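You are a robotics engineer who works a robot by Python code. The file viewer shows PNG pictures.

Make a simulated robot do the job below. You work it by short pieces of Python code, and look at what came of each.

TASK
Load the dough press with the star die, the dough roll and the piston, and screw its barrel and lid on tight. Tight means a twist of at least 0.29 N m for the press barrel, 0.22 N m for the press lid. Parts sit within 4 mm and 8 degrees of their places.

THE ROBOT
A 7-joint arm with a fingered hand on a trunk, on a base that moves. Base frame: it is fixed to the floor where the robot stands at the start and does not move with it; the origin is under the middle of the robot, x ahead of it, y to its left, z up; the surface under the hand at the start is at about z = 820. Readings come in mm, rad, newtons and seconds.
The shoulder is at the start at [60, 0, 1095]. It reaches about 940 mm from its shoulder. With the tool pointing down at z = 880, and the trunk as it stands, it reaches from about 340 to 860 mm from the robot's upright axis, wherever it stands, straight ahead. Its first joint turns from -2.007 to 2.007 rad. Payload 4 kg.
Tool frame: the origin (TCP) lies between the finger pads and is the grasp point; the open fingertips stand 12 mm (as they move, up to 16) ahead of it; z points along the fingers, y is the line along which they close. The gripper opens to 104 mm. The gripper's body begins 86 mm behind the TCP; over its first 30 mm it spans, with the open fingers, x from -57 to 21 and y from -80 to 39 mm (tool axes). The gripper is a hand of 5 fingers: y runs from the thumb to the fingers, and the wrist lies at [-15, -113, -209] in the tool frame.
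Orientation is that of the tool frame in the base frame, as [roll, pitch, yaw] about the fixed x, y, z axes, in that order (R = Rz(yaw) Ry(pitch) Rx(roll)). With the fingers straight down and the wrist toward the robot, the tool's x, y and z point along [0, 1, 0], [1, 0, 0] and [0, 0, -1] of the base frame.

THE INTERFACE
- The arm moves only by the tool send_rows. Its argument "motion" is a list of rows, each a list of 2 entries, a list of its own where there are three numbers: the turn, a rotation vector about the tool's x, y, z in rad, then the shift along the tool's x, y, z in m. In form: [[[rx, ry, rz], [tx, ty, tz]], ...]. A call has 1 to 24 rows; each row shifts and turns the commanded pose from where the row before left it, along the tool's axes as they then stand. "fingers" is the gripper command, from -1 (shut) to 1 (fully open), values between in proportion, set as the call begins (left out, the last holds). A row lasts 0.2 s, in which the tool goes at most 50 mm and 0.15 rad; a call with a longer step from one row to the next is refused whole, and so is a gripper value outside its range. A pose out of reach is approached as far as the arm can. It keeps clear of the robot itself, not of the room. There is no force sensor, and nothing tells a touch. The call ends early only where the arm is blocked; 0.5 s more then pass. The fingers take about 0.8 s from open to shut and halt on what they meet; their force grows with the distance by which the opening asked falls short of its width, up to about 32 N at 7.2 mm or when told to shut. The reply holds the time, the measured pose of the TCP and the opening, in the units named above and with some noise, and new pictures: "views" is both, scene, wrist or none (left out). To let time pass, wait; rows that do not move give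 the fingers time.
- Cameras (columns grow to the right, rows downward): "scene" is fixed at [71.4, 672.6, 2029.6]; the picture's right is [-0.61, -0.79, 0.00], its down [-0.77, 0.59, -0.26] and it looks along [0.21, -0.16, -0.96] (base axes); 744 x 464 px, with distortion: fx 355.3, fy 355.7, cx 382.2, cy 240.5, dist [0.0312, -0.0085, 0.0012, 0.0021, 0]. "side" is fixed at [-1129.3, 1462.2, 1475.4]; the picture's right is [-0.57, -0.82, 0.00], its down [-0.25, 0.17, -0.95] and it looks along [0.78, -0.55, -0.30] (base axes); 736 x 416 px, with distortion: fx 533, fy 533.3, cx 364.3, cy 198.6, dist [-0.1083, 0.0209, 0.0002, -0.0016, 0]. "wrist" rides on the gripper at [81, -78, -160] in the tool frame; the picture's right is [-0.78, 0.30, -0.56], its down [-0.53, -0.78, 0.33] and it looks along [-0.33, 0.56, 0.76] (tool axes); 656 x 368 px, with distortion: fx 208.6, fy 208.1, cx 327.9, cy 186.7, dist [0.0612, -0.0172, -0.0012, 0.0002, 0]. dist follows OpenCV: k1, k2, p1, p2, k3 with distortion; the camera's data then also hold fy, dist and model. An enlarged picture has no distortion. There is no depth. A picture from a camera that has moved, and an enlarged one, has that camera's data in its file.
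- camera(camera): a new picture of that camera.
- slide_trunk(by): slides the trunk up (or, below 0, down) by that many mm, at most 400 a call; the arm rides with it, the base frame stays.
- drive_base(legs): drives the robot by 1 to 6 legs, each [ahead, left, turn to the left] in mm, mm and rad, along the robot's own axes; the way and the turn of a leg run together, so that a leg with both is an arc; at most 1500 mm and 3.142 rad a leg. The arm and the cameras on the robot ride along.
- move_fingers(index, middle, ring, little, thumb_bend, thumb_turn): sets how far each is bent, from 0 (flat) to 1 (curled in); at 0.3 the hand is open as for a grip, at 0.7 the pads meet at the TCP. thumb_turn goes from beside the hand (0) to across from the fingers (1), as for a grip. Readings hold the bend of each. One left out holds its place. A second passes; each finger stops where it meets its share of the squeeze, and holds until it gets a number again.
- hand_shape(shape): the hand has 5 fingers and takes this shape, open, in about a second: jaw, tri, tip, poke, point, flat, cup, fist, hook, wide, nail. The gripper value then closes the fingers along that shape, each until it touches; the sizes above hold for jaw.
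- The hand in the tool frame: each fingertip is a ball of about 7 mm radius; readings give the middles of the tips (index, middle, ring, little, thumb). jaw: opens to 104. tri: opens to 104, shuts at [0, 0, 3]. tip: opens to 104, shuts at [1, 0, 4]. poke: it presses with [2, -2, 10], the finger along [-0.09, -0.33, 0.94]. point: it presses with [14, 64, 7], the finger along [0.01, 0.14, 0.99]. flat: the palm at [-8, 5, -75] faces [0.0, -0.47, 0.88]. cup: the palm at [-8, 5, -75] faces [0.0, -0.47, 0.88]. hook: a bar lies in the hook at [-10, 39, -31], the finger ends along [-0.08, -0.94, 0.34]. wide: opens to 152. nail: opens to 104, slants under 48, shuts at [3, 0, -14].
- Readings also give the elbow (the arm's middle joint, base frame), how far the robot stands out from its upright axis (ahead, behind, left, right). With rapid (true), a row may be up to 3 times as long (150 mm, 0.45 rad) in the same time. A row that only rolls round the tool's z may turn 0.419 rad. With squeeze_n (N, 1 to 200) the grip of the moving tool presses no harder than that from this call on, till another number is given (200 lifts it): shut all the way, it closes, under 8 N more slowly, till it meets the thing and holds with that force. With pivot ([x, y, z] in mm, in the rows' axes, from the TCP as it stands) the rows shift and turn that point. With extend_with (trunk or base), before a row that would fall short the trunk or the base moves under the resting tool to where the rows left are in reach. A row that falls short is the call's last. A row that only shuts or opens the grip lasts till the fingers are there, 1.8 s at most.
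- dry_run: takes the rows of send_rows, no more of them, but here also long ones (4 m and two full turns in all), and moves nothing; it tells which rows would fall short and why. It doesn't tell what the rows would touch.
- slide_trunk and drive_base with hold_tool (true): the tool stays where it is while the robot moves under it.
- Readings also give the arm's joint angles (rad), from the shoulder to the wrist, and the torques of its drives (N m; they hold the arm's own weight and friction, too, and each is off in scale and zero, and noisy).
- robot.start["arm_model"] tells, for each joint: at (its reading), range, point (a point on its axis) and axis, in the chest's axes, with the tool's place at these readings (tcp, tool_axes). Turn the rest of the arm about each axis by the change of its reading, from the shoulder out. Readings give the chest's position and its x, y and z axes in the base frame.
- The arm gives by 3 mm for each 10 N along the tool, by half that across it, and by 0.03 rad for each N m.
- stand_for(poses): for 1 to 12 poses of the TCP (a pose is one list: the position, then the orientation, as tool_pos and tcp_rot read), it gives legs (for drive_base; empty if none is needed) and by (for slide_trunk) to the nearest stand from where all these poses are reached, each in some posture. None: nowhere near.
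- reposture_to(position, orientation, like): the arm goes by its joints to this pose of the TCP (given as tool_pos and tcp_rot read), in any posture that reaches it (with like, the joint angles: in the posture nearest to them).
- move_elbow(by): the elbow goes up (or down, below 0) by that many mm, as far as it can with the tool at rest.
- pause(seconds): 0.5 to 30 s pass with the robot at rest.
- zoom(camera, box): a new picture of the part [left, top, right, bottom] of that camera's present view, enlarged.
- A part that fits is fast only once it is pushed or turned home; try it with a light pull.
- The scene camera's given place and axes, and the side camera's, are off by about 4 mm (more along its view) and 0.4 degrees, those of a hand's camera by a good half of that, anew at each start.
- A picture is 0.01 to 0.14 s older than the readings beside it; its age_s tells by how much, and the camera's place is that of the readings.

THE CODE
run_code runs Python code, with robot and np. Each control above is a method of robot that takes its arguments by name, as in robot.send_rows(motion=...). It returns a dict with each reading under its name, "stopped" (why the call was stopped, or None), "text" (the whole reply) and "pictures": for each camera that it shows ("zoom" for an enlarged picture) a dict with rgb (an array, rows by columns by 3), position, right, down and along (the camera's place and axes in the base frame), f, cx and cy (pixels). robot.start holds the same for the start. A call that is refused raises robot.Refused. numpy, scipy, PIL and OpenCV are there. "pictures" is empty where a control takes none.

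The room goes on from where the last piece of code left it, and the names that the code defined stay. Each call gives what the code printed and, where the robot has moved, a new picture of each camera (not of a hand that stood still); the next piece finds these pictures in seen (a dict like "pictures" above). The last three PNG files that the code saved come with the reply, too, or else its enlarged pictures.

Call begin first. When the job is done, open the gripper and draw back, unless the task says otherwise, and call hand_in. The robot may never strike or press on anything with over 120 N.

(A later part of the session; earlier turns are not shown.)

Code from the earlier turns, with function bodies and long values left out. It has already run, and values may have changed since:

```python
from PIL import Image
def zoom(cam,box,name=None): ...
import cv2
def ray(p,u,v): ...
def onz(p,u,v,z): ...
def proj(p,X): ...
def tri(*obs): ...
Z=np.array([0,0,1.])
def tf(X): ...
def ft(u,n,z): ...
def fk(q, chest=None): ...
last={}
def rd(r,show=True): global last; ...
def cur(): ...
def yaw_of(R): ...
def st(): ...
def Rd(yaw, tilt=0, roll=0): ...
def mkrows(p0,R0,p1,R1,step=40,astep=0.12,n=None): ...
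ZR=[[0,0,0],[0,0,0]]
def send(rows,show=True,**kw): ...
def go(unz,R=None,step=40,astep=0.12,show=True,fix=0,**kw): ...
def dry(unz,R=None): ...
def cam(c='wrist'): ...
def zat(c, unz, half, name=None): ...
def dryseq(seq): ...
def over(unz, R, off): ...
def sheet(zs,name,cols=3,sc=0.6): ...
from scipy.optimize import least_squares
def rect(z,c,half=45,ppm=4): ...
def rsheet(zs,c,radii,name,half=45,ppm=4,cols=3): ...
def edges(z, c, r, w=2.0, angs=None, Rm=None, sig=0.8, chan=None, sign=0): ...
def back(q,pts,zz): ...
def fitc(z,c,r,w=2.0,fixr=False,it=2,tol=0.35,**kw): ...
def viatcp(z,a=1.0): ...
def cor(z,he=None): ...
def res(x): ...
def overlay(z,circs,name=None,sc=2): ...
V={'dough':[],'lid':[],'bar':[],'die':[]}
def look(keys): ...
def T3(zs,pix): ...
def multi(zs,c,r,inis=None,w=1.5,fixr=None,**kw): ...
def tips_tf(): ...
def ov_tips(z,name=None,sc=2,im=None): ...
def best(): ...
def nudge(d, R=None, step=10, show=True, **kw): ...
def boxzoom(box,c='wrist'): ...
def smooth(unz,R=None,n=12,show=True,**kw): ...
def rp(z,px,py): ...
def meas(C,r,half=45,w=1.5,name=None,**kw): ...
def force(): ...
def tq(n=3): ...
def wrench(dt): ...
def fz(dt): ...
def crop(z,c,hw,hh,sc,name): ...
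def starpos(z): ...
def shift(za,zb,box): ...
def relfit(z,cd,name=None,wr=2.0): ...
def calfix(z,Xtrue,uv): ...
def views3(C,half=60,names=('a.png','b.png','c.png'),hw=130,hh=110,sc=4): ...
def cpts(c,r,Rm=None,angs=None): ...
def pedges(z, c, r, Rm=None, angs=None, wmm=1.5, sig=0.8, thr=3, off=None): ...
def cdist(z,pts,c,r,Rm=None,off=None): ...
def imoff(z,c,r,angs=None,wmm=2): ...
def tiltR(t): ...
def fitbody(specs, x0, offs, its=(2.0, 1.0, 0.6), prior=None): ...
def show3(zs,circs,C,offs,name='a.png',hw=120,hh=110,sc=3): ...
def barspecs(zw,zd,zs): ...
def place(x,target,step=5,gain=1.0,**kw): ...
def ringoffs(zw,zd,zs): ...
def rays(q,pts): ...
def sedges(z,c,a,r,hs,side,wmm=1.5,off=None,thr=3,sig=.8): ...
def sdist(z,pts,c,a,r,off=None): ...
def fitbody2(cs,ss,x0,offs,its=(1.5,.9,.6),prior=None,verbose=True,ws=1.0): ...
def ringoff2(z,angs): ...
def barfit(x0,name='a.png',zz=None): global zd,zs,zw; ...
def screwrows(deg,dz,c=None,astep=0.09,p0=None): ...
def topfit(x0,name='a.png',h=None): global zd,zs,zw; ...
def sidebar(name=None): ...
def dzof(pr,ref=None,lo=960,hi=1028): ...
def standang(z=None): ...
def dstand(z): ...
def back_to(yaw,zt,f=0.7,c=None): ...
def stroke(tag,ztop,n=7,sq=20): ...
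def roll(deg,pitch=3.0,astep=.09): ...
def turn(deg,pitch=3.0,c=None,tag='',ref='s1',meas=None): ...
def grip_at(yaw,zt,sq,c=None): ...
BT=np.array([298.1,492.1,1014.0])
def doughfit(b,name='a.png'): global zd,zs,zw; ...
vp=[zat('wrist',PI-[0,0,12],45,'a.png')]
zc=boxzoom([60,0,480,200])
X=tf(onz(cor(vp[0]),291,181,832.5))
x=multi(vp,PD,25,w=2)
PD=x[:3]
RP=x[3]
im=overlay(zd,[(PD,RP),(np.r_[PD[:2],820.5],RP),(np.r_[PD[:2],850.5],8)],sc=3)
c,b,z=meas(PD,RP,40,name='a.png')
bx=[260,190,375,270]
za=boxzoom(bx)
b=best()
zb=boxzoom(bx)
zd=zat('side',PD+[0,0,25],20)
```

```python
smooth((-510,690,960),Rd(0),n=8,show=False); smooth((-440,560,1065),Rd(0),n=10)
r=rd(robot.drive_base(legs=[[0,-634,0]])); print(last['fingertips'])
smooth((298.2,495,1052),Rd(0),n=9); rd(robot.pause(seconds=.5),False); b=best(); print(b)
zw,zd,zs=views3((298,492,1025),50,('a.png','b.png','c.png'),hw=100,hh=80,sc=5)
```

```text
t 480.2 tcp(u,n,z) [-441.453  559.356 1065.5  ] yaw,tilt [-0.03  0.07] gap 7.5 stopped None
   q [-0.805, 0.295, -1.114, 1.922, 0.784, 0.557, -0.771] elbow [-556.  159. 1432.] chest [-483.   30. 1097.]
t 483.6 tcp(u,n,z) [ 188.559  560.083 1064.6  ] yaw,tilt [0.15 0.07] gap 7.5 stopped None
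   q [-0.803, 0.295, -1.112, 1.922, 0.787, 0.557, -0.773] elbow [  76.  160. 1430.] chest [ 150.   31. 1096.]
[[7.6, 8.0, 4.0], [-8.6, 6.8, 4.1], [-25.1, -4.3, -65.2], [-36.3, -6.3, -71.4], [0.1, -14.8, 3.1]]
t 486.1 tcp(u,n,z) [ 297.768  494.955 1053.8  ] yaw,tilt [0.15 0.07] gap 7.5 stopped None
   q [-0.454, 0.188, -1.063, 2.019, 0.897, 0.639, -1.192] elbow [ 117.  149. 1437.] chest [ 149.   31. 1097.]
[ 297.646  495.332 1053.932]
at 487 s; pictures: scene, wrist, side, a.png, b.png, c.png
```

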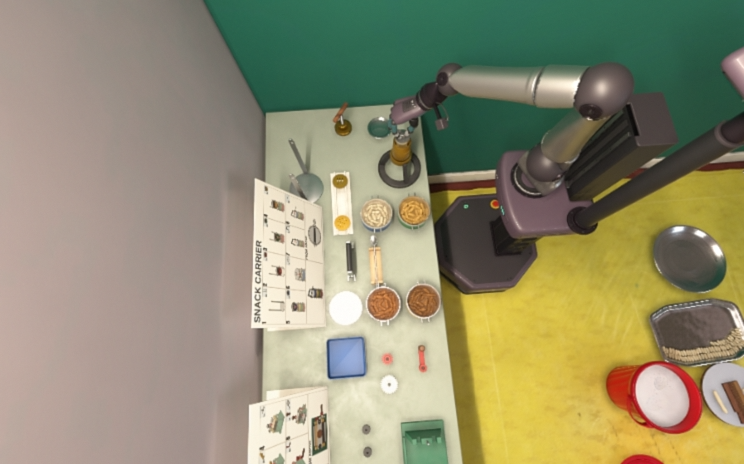

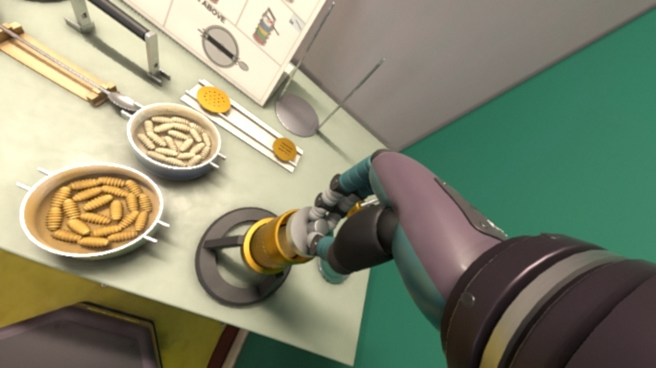

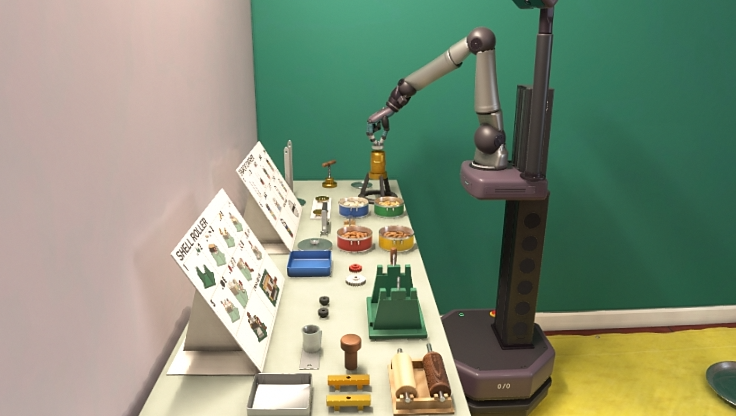

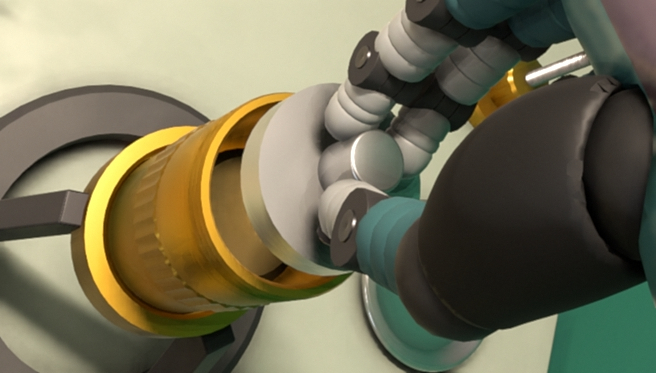

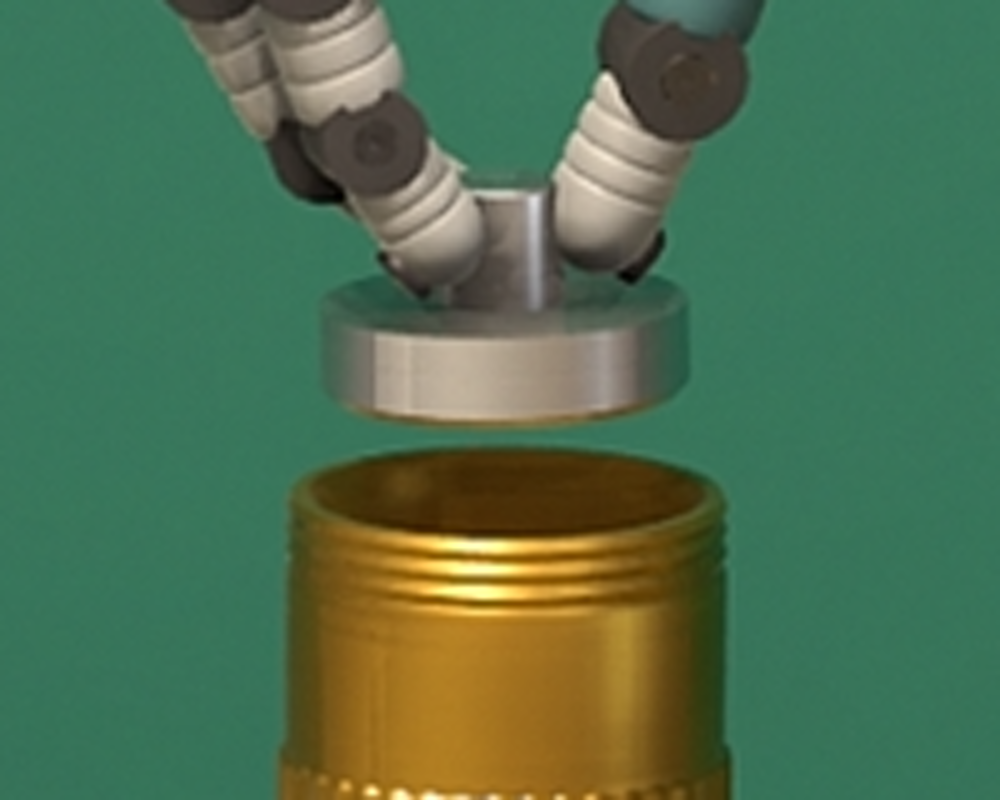

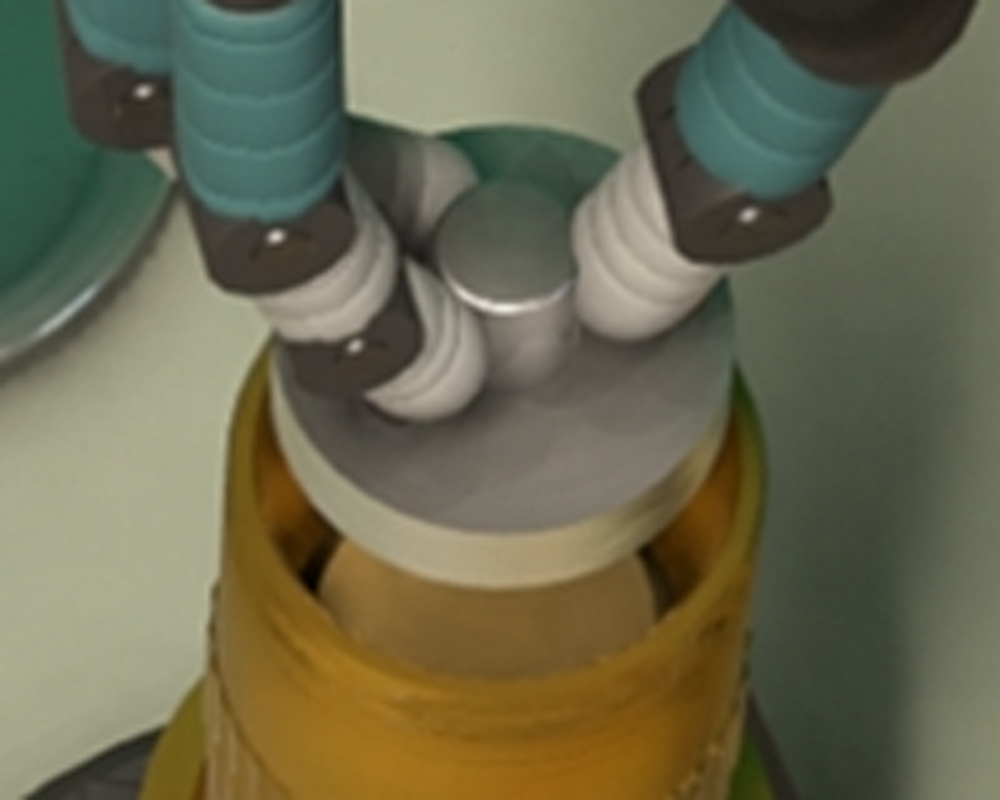

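```python
SO=np.array([0,1.5])
def pisfit(x0,name='a.png',new=True):
    global zw,zd,zs
    C=(298,492,1022)
    if new: zw,zd,zs=views3(C,50,(None,None,None))
    offs={'wrist':imoff(zw,BT,26.1,np.arange(150,290,3),1.5),'side':SO,'scene':imoff(zs,BT,26.1,np.arange(120,240,3),1.0)}; print(offs)
    cs=[(zw,0,24.2,np.arange(110,260,3)),(zs,0,24.2,np.r_[130:280:3,-30:30:3]),(zd,0,24.2,np.arange(120,240,3)),(zw,16,7.6,np.arange(0,360,6)),(zs,16,7.6,np.arange(0,360,6))]
    x=fitbody2(cs,[(zd,np.arange(-9,-1,.5),24.2,sd) for sd in (1,-1)],x0,offs,its=(2.5,1.2,.7)); Rm=tiltR(x[3:])
    show3((zw,zd,zs),[(BT,26.1,None),(x[:3],24.2,Rm),(x[:3]+Rm[:,2]*16,7.6,Rm),(x[:3]-Rm[:,2]*10.5,24.2,Rm)],C,offs,name,hw=65,hh=65,sc=4); return x
x=pisfit([298,492.7,1040,0.05,0.02],new=False)
```

```text
{'wrist': array([ 1.488, -2.391]), 'side': array([0. , 1.5]), 'scene': array([-0.692,  0.543])}
fit [ 298.227  492.488 1039.852] lean [0.248 1.41 ] [(46, -0.02), (64, -0.02), (39, 0.03), (58, 0.05), (46, 0.2), (16, -0.12), (16, -0.13)]
at 487 s; pictures: a.png
```

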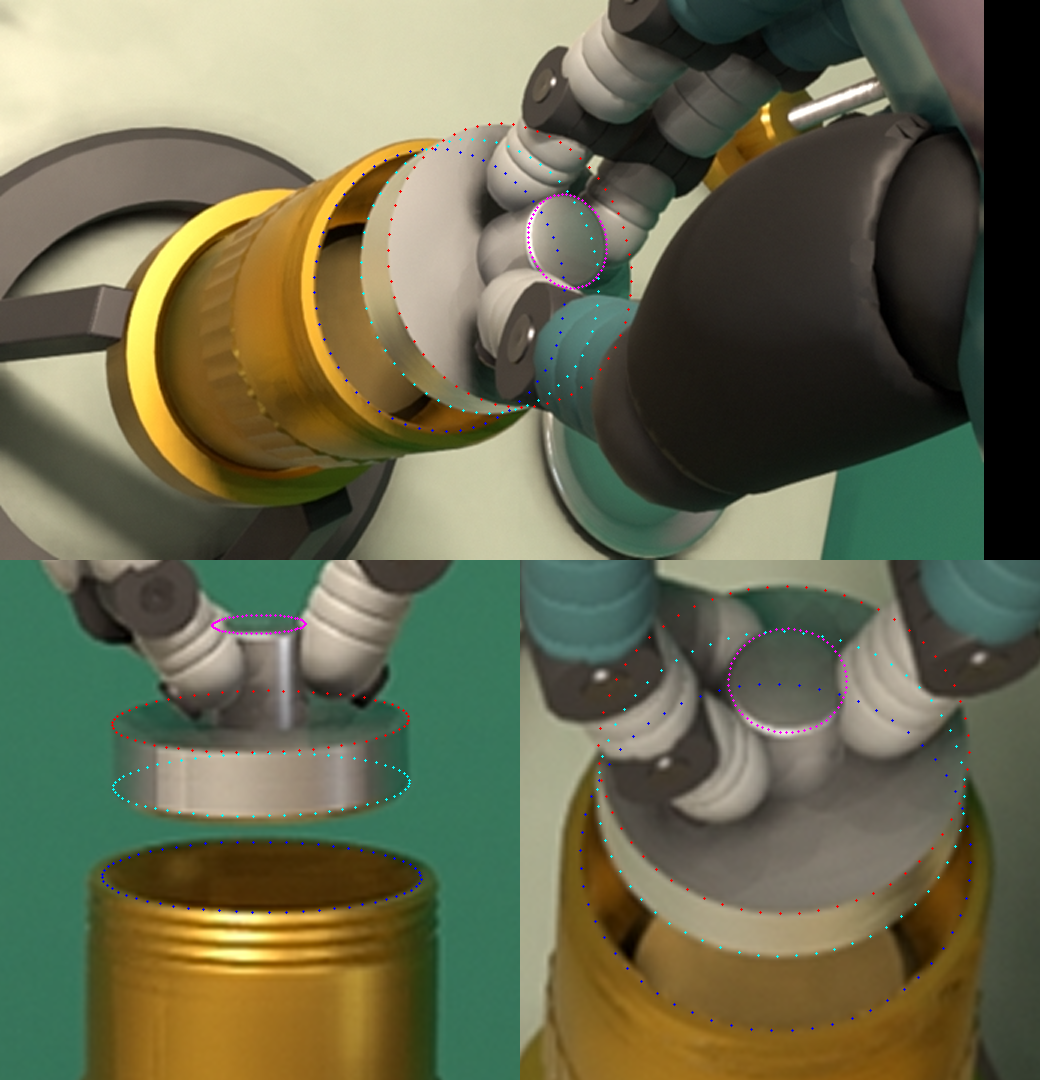

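```python
place(x,np.r_[BT[0]-.7,BT[1],1027],step=5,show=False); rd(robot.pause(seconds=.5),False)
x=pisfit([297.8,492.1,1027,0,0],'a.png'); T0=tq(1); b0=best()
nudge((BT[0]-x[0]-.2,BT[1]-x[1],-10),step=4,show=False); print(fz(tq(1)-T0),best()-b0)
nudge((0,0,1004.5-x[2]+10),step=4,show=False); print(fz(tq(1)-T0),best()-b0)
zw,zd,zs=views3((298,492,1015),45,(None,'b.png','c.png'),hw=90,hh=70,sc=5)
```

```text
{'wrist': array([-0.794,  2.73 ]), 'side': array([0. , 1.5]), 'scene': array([-0.229,  0.212])}
fit [ 297.288  492.067 1026.357] lean [0.607 0.07 ] [(47, 0.01), (63, -0.07), (40, 0.07), (58, -0.0), (50, 0.33), (15, -0.05), (15, -0.24)]
[ 0.046  0.129 -0.44 ] [ 0.112  1.32  -9.92 ]
[ 1.071  3.538 -3.885] [ -0.028   0.988 -21.96 ]
at 492 s; pictures: scene, wrist, side, a.png, b.png, c.png
```

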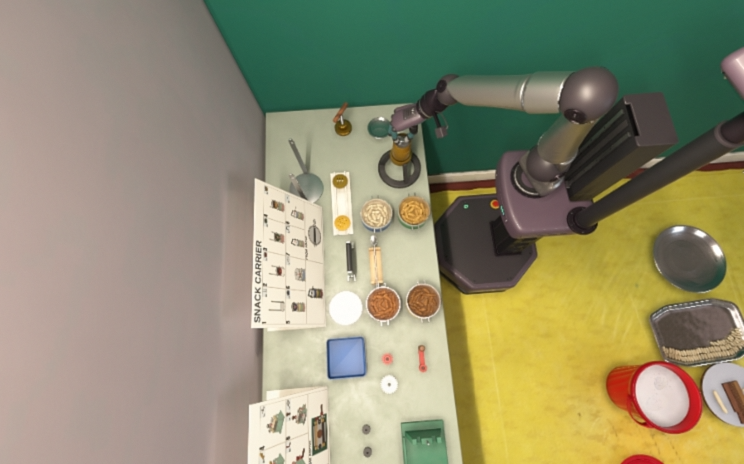

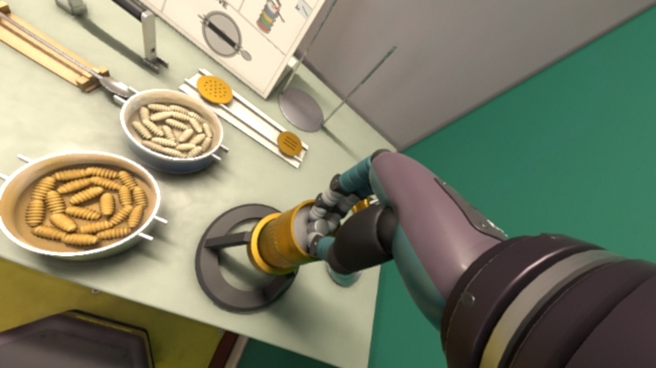

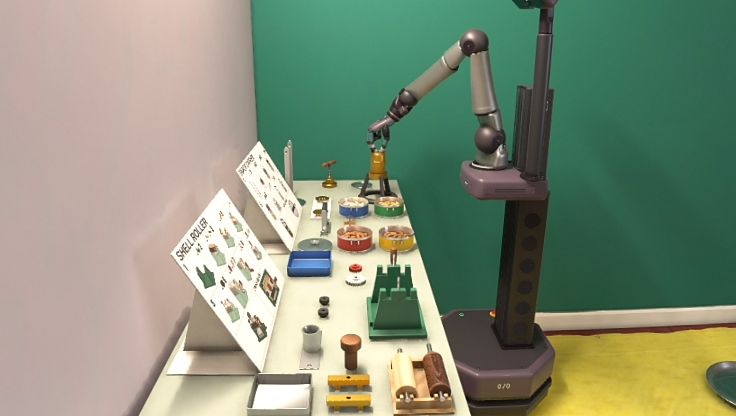

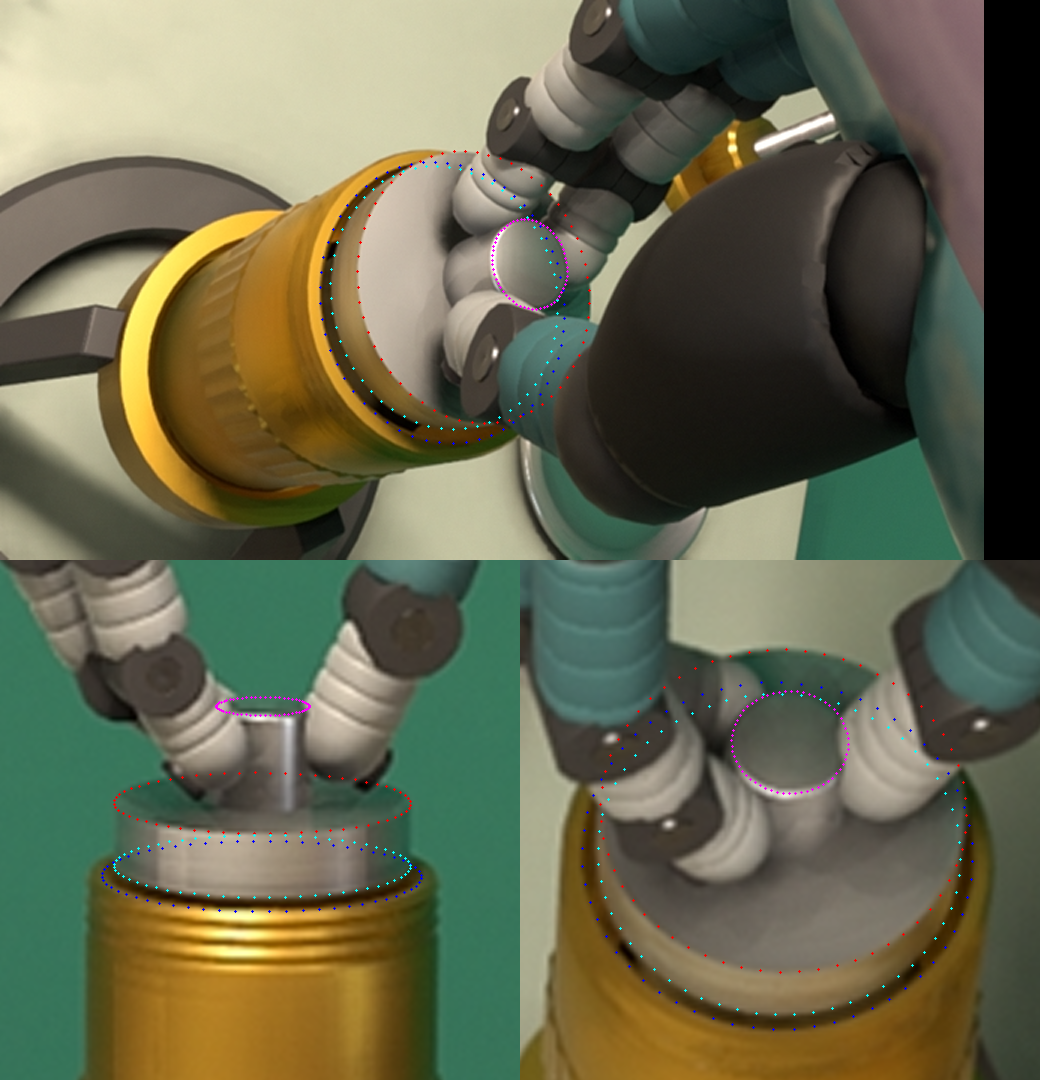

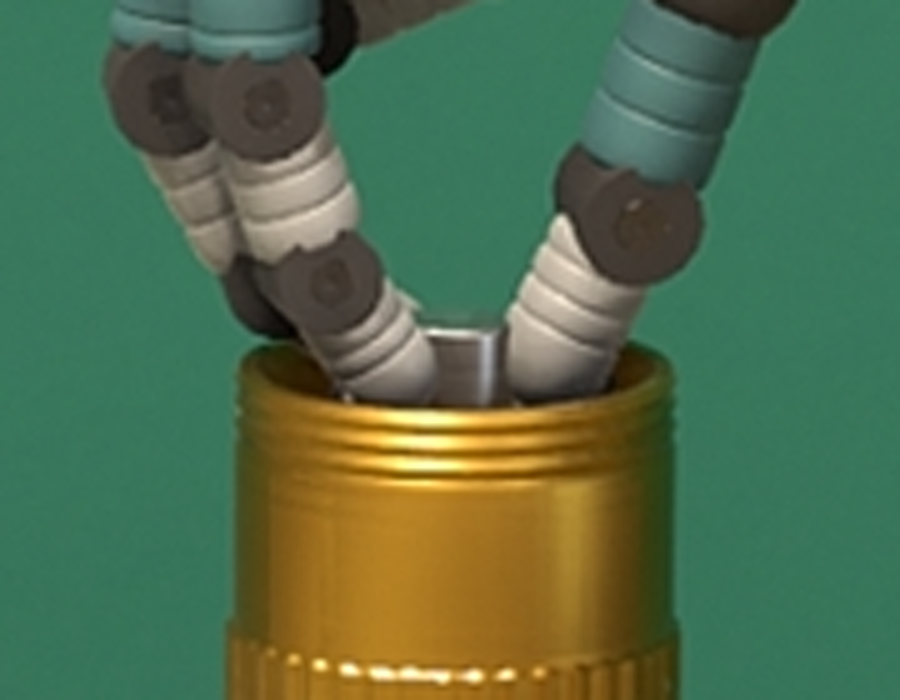

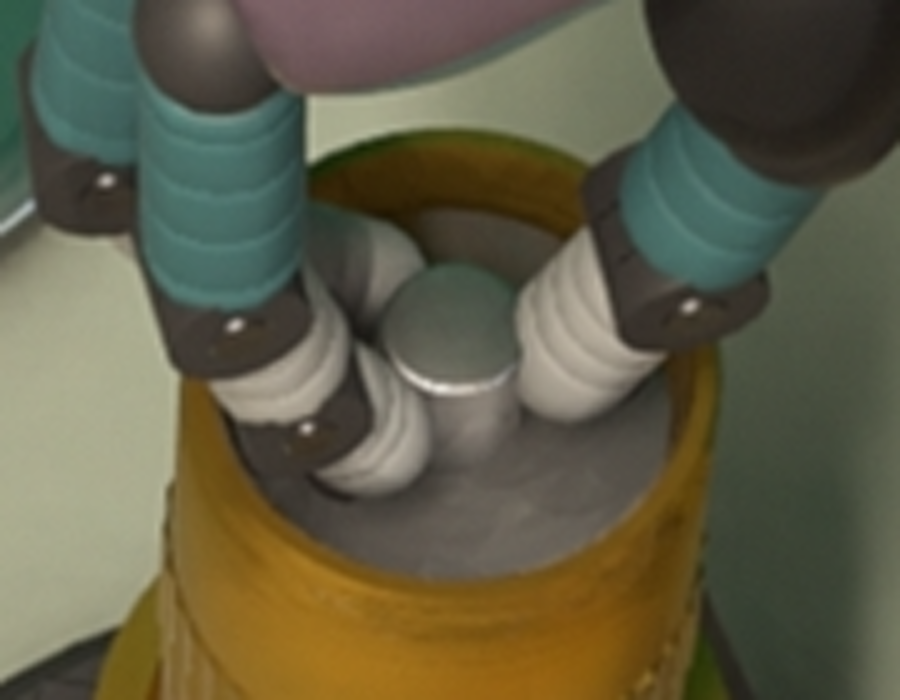

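```python
nudge((0,-0.8,2),show=False)
r=send([[[0,0,0],[0,-0.002,0]],ZR,ZR],fingers=-0.66,squeeze_n=200); print(last['fingertips'])
zs=zat('scene',BT,20); crop(zs,BT,90,70,5,'b.png');
```

```text
t 493.6 tcp(u,n,z) [ 298.198  492.124 1020.9  ] yaw,tilt [0.15 1.43] gap 17.1 stopped None
   q [-0.36, 0.248, -0.99, 2.089, 1.134, 0.597, -1.433] elbow [ 113.  172. 1437.] chest [ 149.   31. 1096.]
[[8.1, 12.0, 5.0], [-8.7, 12.2, 4.3], [-25.1, -4.3, -65.2], [-36.3, -6.3, -71.4], [0.0, -18.2, 2.4]]
at 494 s; pictures: scene, wrist, side, b.png
```

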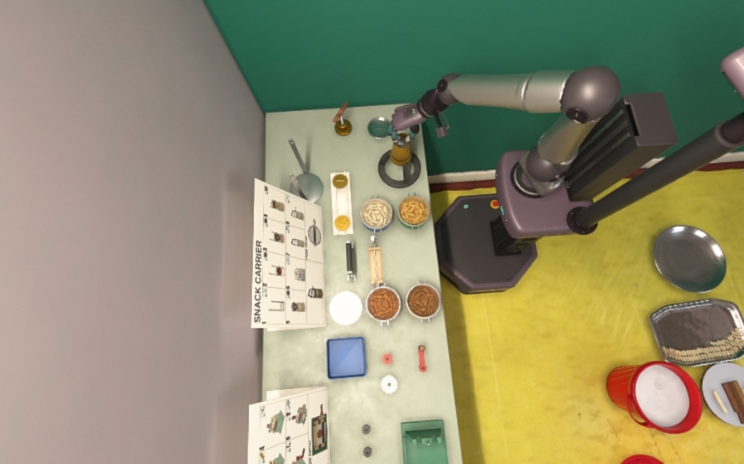

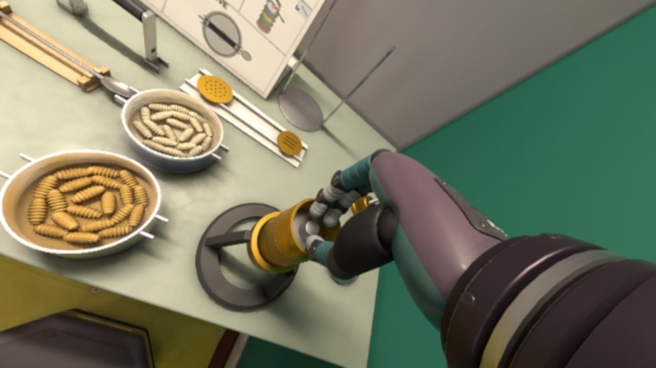

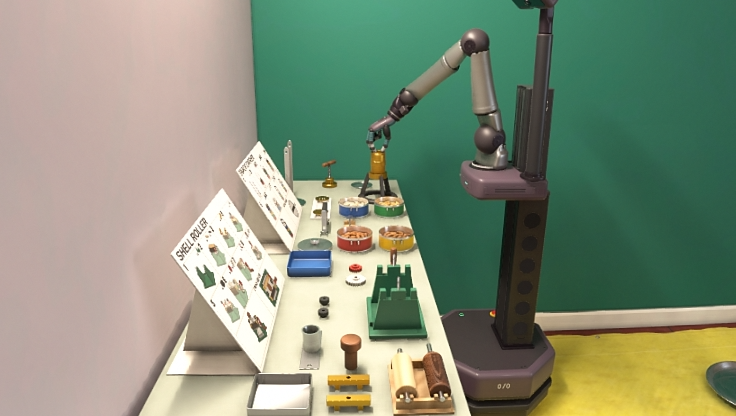

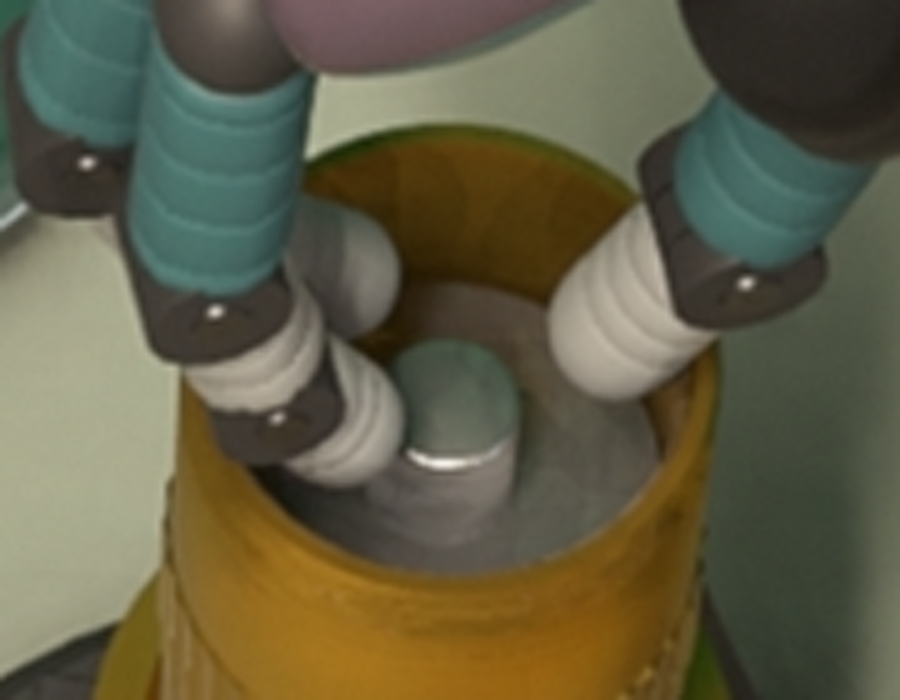

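```python
nudge((0,1.5,40),step=10,show=False)
R=Rd(0); go(over(BT,R,(81,-78,40)),R,show=False); rd(robot.pause(seconds=.5),False)
z=zat('wrist',BT,40); cb,rr,p_,s_=fitc(z,BT,26.1,1.5,fixr=True); print('mouth',cb,s_)
zs=zat('scene',BT,20); o={'wrist':imoff(z,BT,26.1),'scene':imoff(zs,BT,26.1,None,1.0)}; print(o)
x=fitbody2([(z,0,24.2,np.arange(0,360,3)),(z,16,7.6,np.arange(0,360,6)),(zs,16,7.6,np.arange(0,360,6)),(zs,0,24.2,np.arange(-50,50,3))],[],[*BT[:2],987.5,0,0],o,its=(1.6,1,.7)); Rm=tiltR(x[3:])
show3((z,zs),[(BT,26.1,None),(x[:3],24.2,Rm),(x[:3]+Rm[:,2]*16,7.6,Rm)],BT,o,'a.png',hw=65,hh=55,sc=4)
LID=np.array([479.3,692.5,858.5])
print('handle ends',T3([V['lid'][i] for i in (0,1,3)],[(201*k_,49*k_) for k_ in (1.25,)]+[((733-524)*1.25,91*1.25),((772-524)*1.25,(349-294)*1.25)]),T3([V['lid'][i] for i in (0,1,3)],[(375*1.25,130*1.25),((900-524)*1.25,139*1.25),((860-524)*1.25,(513-294)*1.25)]))
zd=zat('side',LID,20); zs=zat('scene',LID,20)
show3((V['lid'][1],zd,zs),[(LID,17,None),(np.r_[LID[:2],834],33,None),(np.r_[LID[:2],820.5],33,None)],LID+[0,0,15],{},'b.png',hw=90,hh=100)
```

```text
mouth [ 297.586  491.063 1014.   ] 0.02438544602562503
{'wrist': array([-4.506,  3.204]), 'scene': array([-0.13 ,  0.632])}
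fit [297.834 491.952 989.563] lean [-1.373  0.645] [(109, -0.14), (57, 0.01), (55, 0.04), (34, 0.11)]
handle ends (array([447.573, 714.214, 922.659]), [1.46, 0.57, 1.0]) (array([514.07 , 669.696, 924.525]), [0.52, 0.78, 0.8])
at 497 s; pictures: scene, wrist, side, a.png, b.png
```

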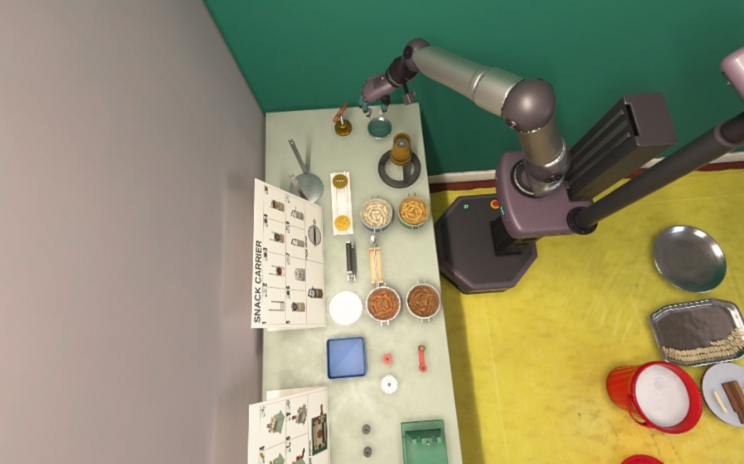

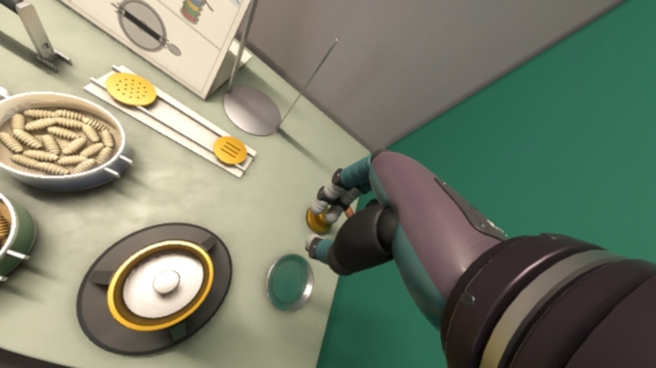

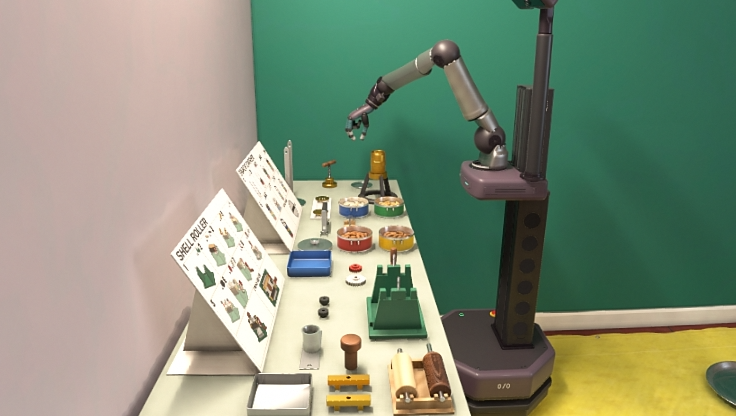

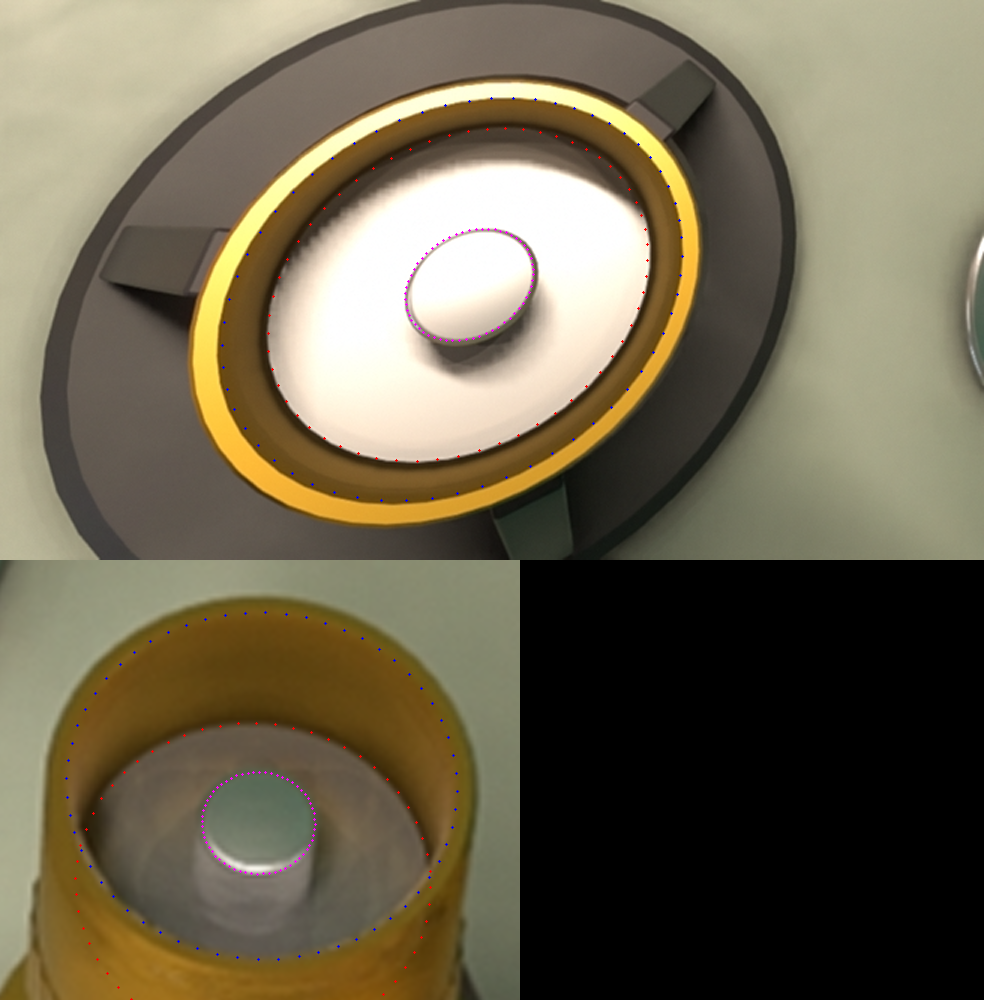

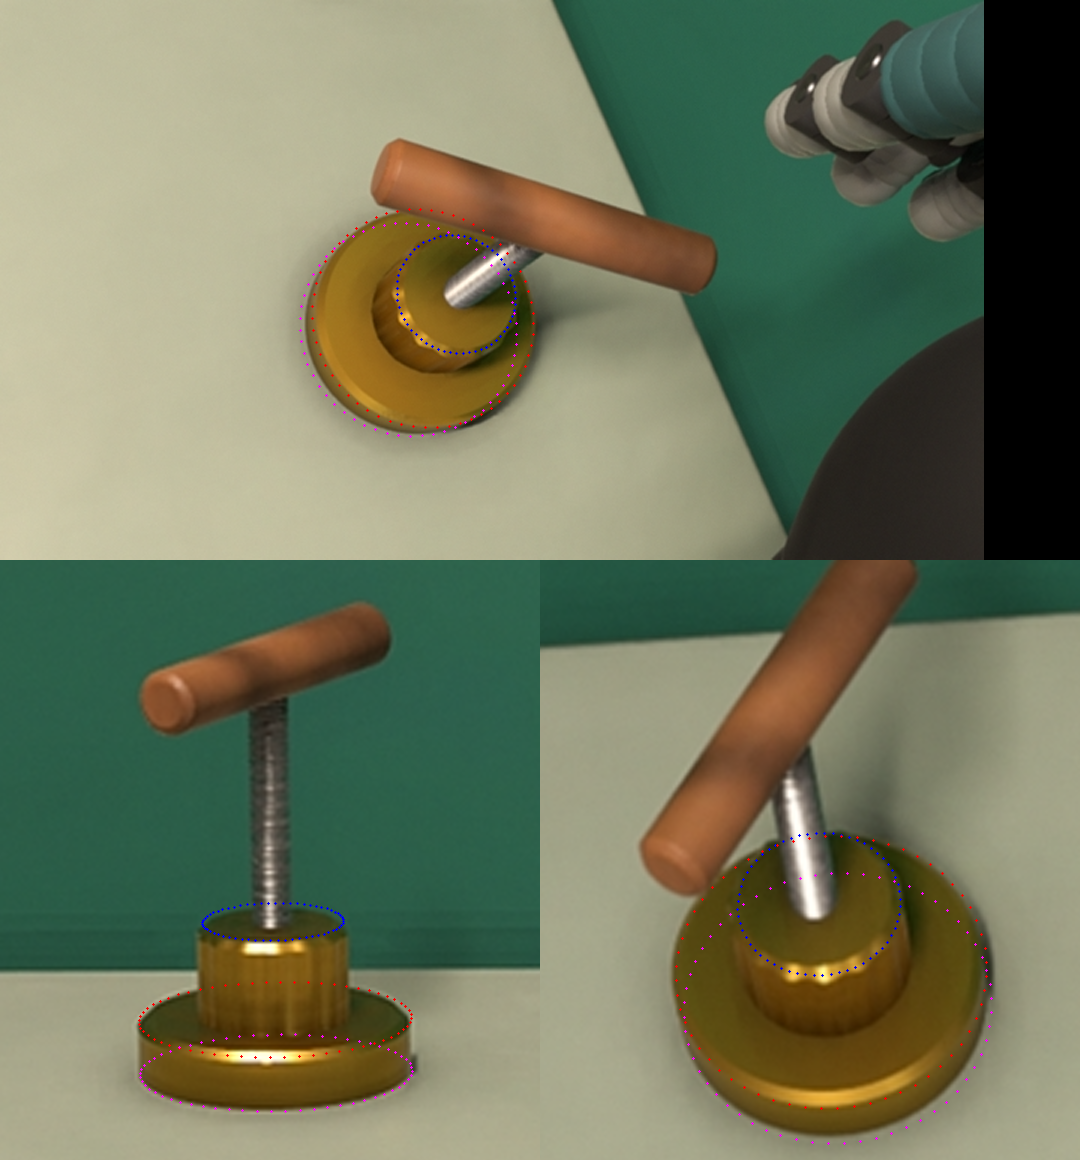

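```python
LID=np.array([480.7,692.2,857.]); HB=np.array([480.7,692.0,923.6]); Rl=Rd(-33.8)
send([ZR],fingers=-0.1,show=False)
go((440,640,1020),Rl,show=False); go((480.7,692,955),Rl,step=20); rd(robot.pause(seconds=.5),False)
z=zat('wrist',LID+[0,0,20],70)
def lidspecs(z,angs=None): return [(z,11.8,33.0,np.arange(0,360,3) if angs is None else angs)]
c,rr,p_,s_=fitc(z,np.r_[LID[:2],857],17,1.5); print('hub',c,rr,len(p_),s_)
def barline(c,ang,h,L=40):
    d=np.array([np.cos(np.radians(ang)),np.sin(np.radians(ang)),0]); return c+[0,0,h]-d*L,d
def fitbar(zs_,c,ang,fixz=True):
    x=np.r_[0.,ang,0]
    for w in (2.5,1):
        def geo(x):
            d=np.array([np.cos(np.radians(x[1])),np.sin(np.radians(x[1])),0]); return c+np.cross(Z,d)*x[0]+Z*x[2],d
        p,d=geo(x); S=[(z_,sedges(z_,p,d,7.7,np.arange(-35,35,1.),sd,w)) for z_ in zs_ for sd in (1,-1)]
        f=lambda x:np.concatenate([sdist(z_,s,*geo(x),7.7) for z_,s in S if len(s)]+[[x[2]*(30 if fixz else .1)]])
        x=least_squares(f,x,loss='cauchy',f_scale=.3).x
    print('bar',geo(x)[0],'ang',x[1],np.median(f(x)),[len(s) for _,s in S]); return geo(x)[0],x[1]
zd=zat('side',HB,20); zs=zat('scene',HB,20)
pb,ab=fitbar([z],HB,-33.8); fitbar([z,zd,V['lid'][0],V['lid'][1],V['lid'][3]],HB,-33.8,False); print(best())
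overlay(z,[(c,rr),(np.r_[c[:2],820.5],33)],'a.png');
```

```text
t 502.9 tcp(u,n,z) [479.902 693.206 954.1  ] yaw,tilt [-33.95   0.12] gap 45.5 stopped None
   q [0.021, 1.07, -0.979, 1.208, 1.208, 0.696, -0.569] elbow [ 154.  400. 1263.] chest [ 150.   32. 1097.]
hub [479.646 692.392 857.   ] 17.643160572064712 57 0.18624214504154363
bar [480.729 692.043 923.6  ] ang -33.49281693857028 0.09165549514807925 [68, 70]
bar [481.125 692.641 921.169] ang -33.56624943698484 0.16218455972961632 [68, 70, 70, 70, 69, 70, 58, 70, 65, 70]
[479.709 692.843 954.428]
at 503 s; pictures: scene, wrist, side, a.png
```

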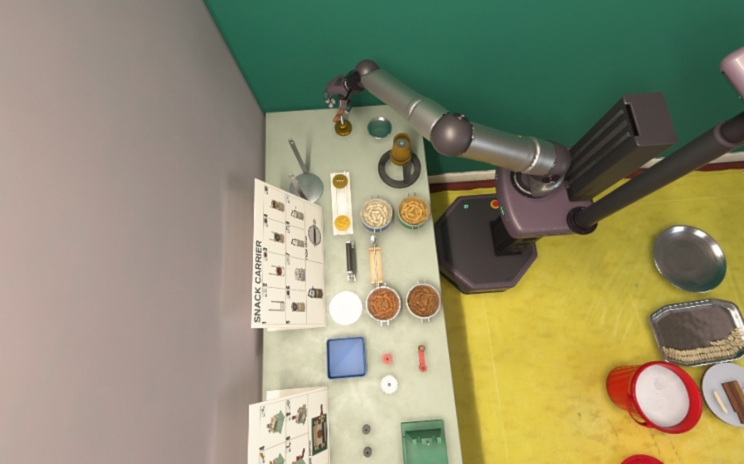

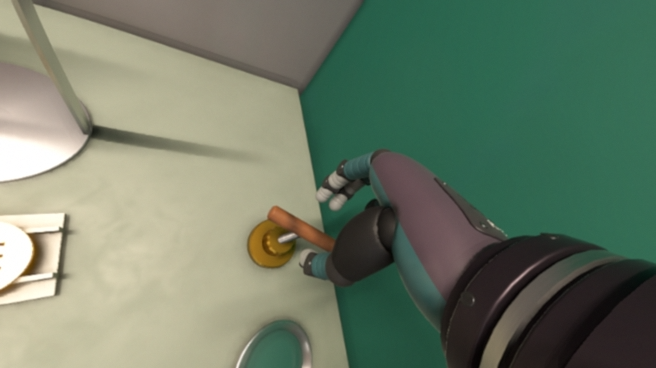

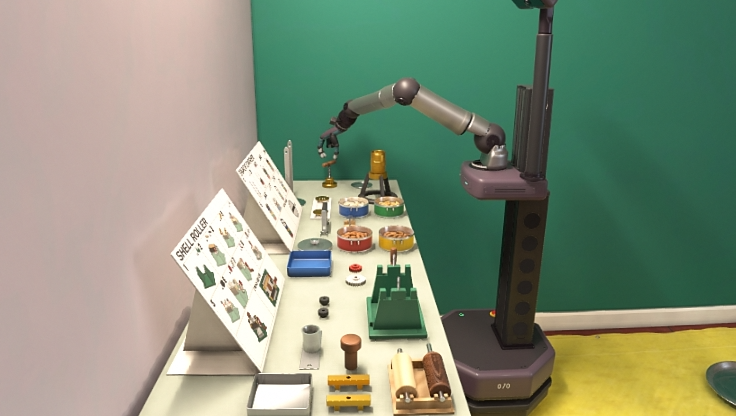

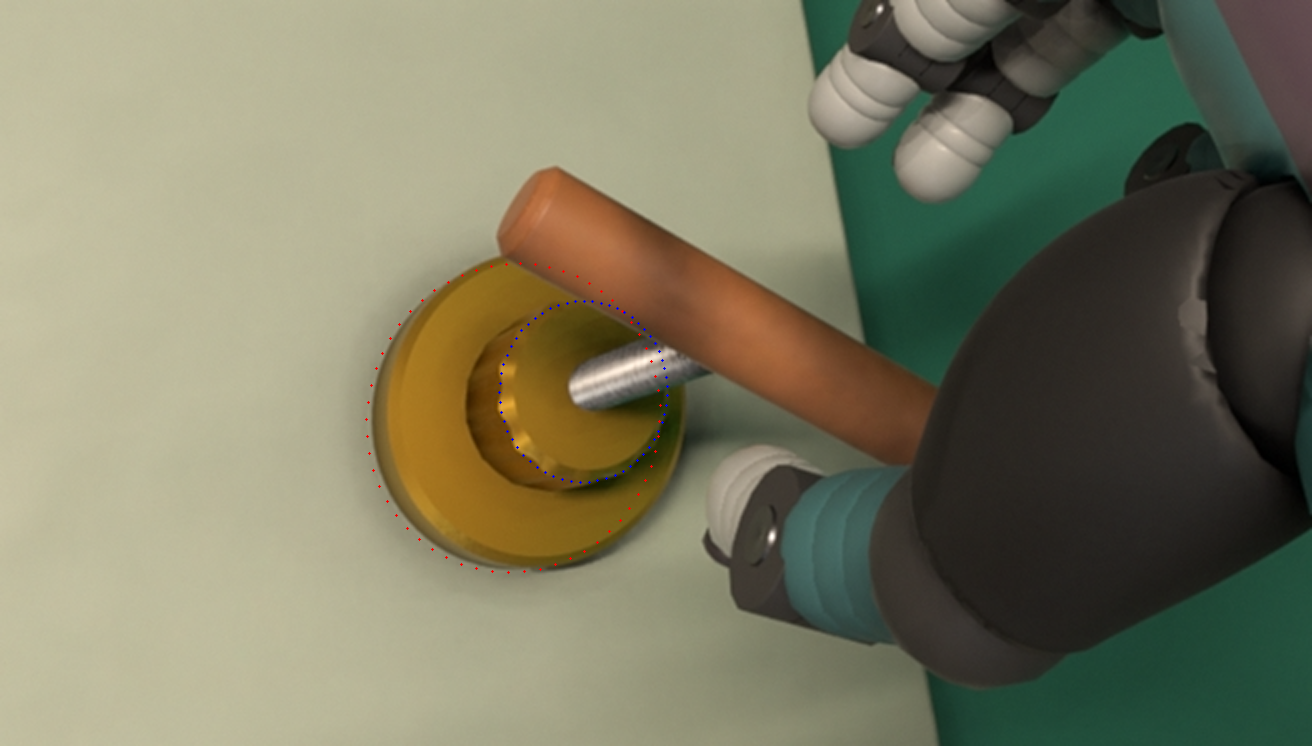

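```python
Rl=Rd(-33.5); HB=np.array([480.9,692.6,921.2])
zl0=(zat('wrist',LID,60),zat('side',LID,20),zat('scene',LID,20))
nudge(np.r_[HB[:2],935]-best(),Rl,step=8,show=False); rd(robot.pause(seconds=.5),False)
nudge(np.r_[HB[:2],922]-best(),Rl,step=6,show=False); rd(robot.pause(seconds=.5),False); print(best())
send([ZR],fingers=-1,squeeze_n=20); rd(robot.pause(seconds=1),True); print(last['fingertips']); T0=tq(1)
nudge((0,0,16),step=4); print(fz(tq(1)-T0),last['fingertips'])
bx=[235,185,375,275]; za=boxzoom(bx)
b=best(); smooth(b+[-15,-10,3],n=3,show=False); smooth(b,n=3,show=False); rd(robot.pause(seconds=3),True); zb=boxzoom(bx); print(last['fingertips'])
sheet([za,zb],'a.png',2,1); zd=zat('side',LID+[0,0,40],20); crop(zd,LID+[0,0,45],130,115,4,'b.png');
```

```text
[480.085 693.393 921.837]
t 510.1 tcp(u,n,z) [480.405 693.897 921.9  ] yaw,tilt [-33.43   0.45] gap 7.7 stopped None
   q [0.037, 1.105, -0.932, 1.229, 1.271, 0.637, -0.641] elbow [ 160.  404. 1251.] chest [ 149.   31. 1098.]
t 511.1 tcp(u,n,z) [480.35 693.98 922.1 ] yaw,tilt [-33.43   0.45] gap 7.7 stopped None
   q [0.037, 1.105, -0.932, 1.229, 1.271, 0.637, -0.639] elbow [ 160.  404. 1251.] chest [ 149.   31. 1098.]
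[[9.6, 9.8, 3.3], [-7.5, 9.6, 4.5], [-24.8, -5.5, -64.9], [-36.9, -6.9, -70.4], [0.0, -14.0, 3.4]]
t 513.2 tcp(u,n,z) [480.755 691.732 939.7  ] yaw,tilt [-33.43   0.45] gap 7.7 stopped None
   q [0.031, 1.082, -0.949, 1.222, 1.243, 0.663, -0.614] elbow [ 155.  400. 1259.] chest [ 149.   31. 1098.]
[-0.031 -0.349  0.491] [[9.6, 9.8, 3.3], [-7.5, 9.6, 4.5], [-24.8, -5.5, -64.9], [-36.9, -6.9, -70.4], [0.0, -14.0, 3.4]]
t 518.9 tcp(u,n,z) [480.181 693.51  940.3  ] yaw,tilt [-33.49   0.33] gap 7.7 stopped None
   q [0.028, 1.091, -0.965, 1.215, 1.251, 0.672, -0.611] elbow [ 157.  402. 1257.] chest [ 149.   32. 1097.]
[[9.6, 9.8, 3.3], [-7.5, 9.6, 4.5], [-25.3, -4.7, -65.8], [-37.1, -6.3, -70.9], [1.4, -14.1, 2.7]]
at 519 s; pictures: scene, wrist, side, a.png, b.png
```

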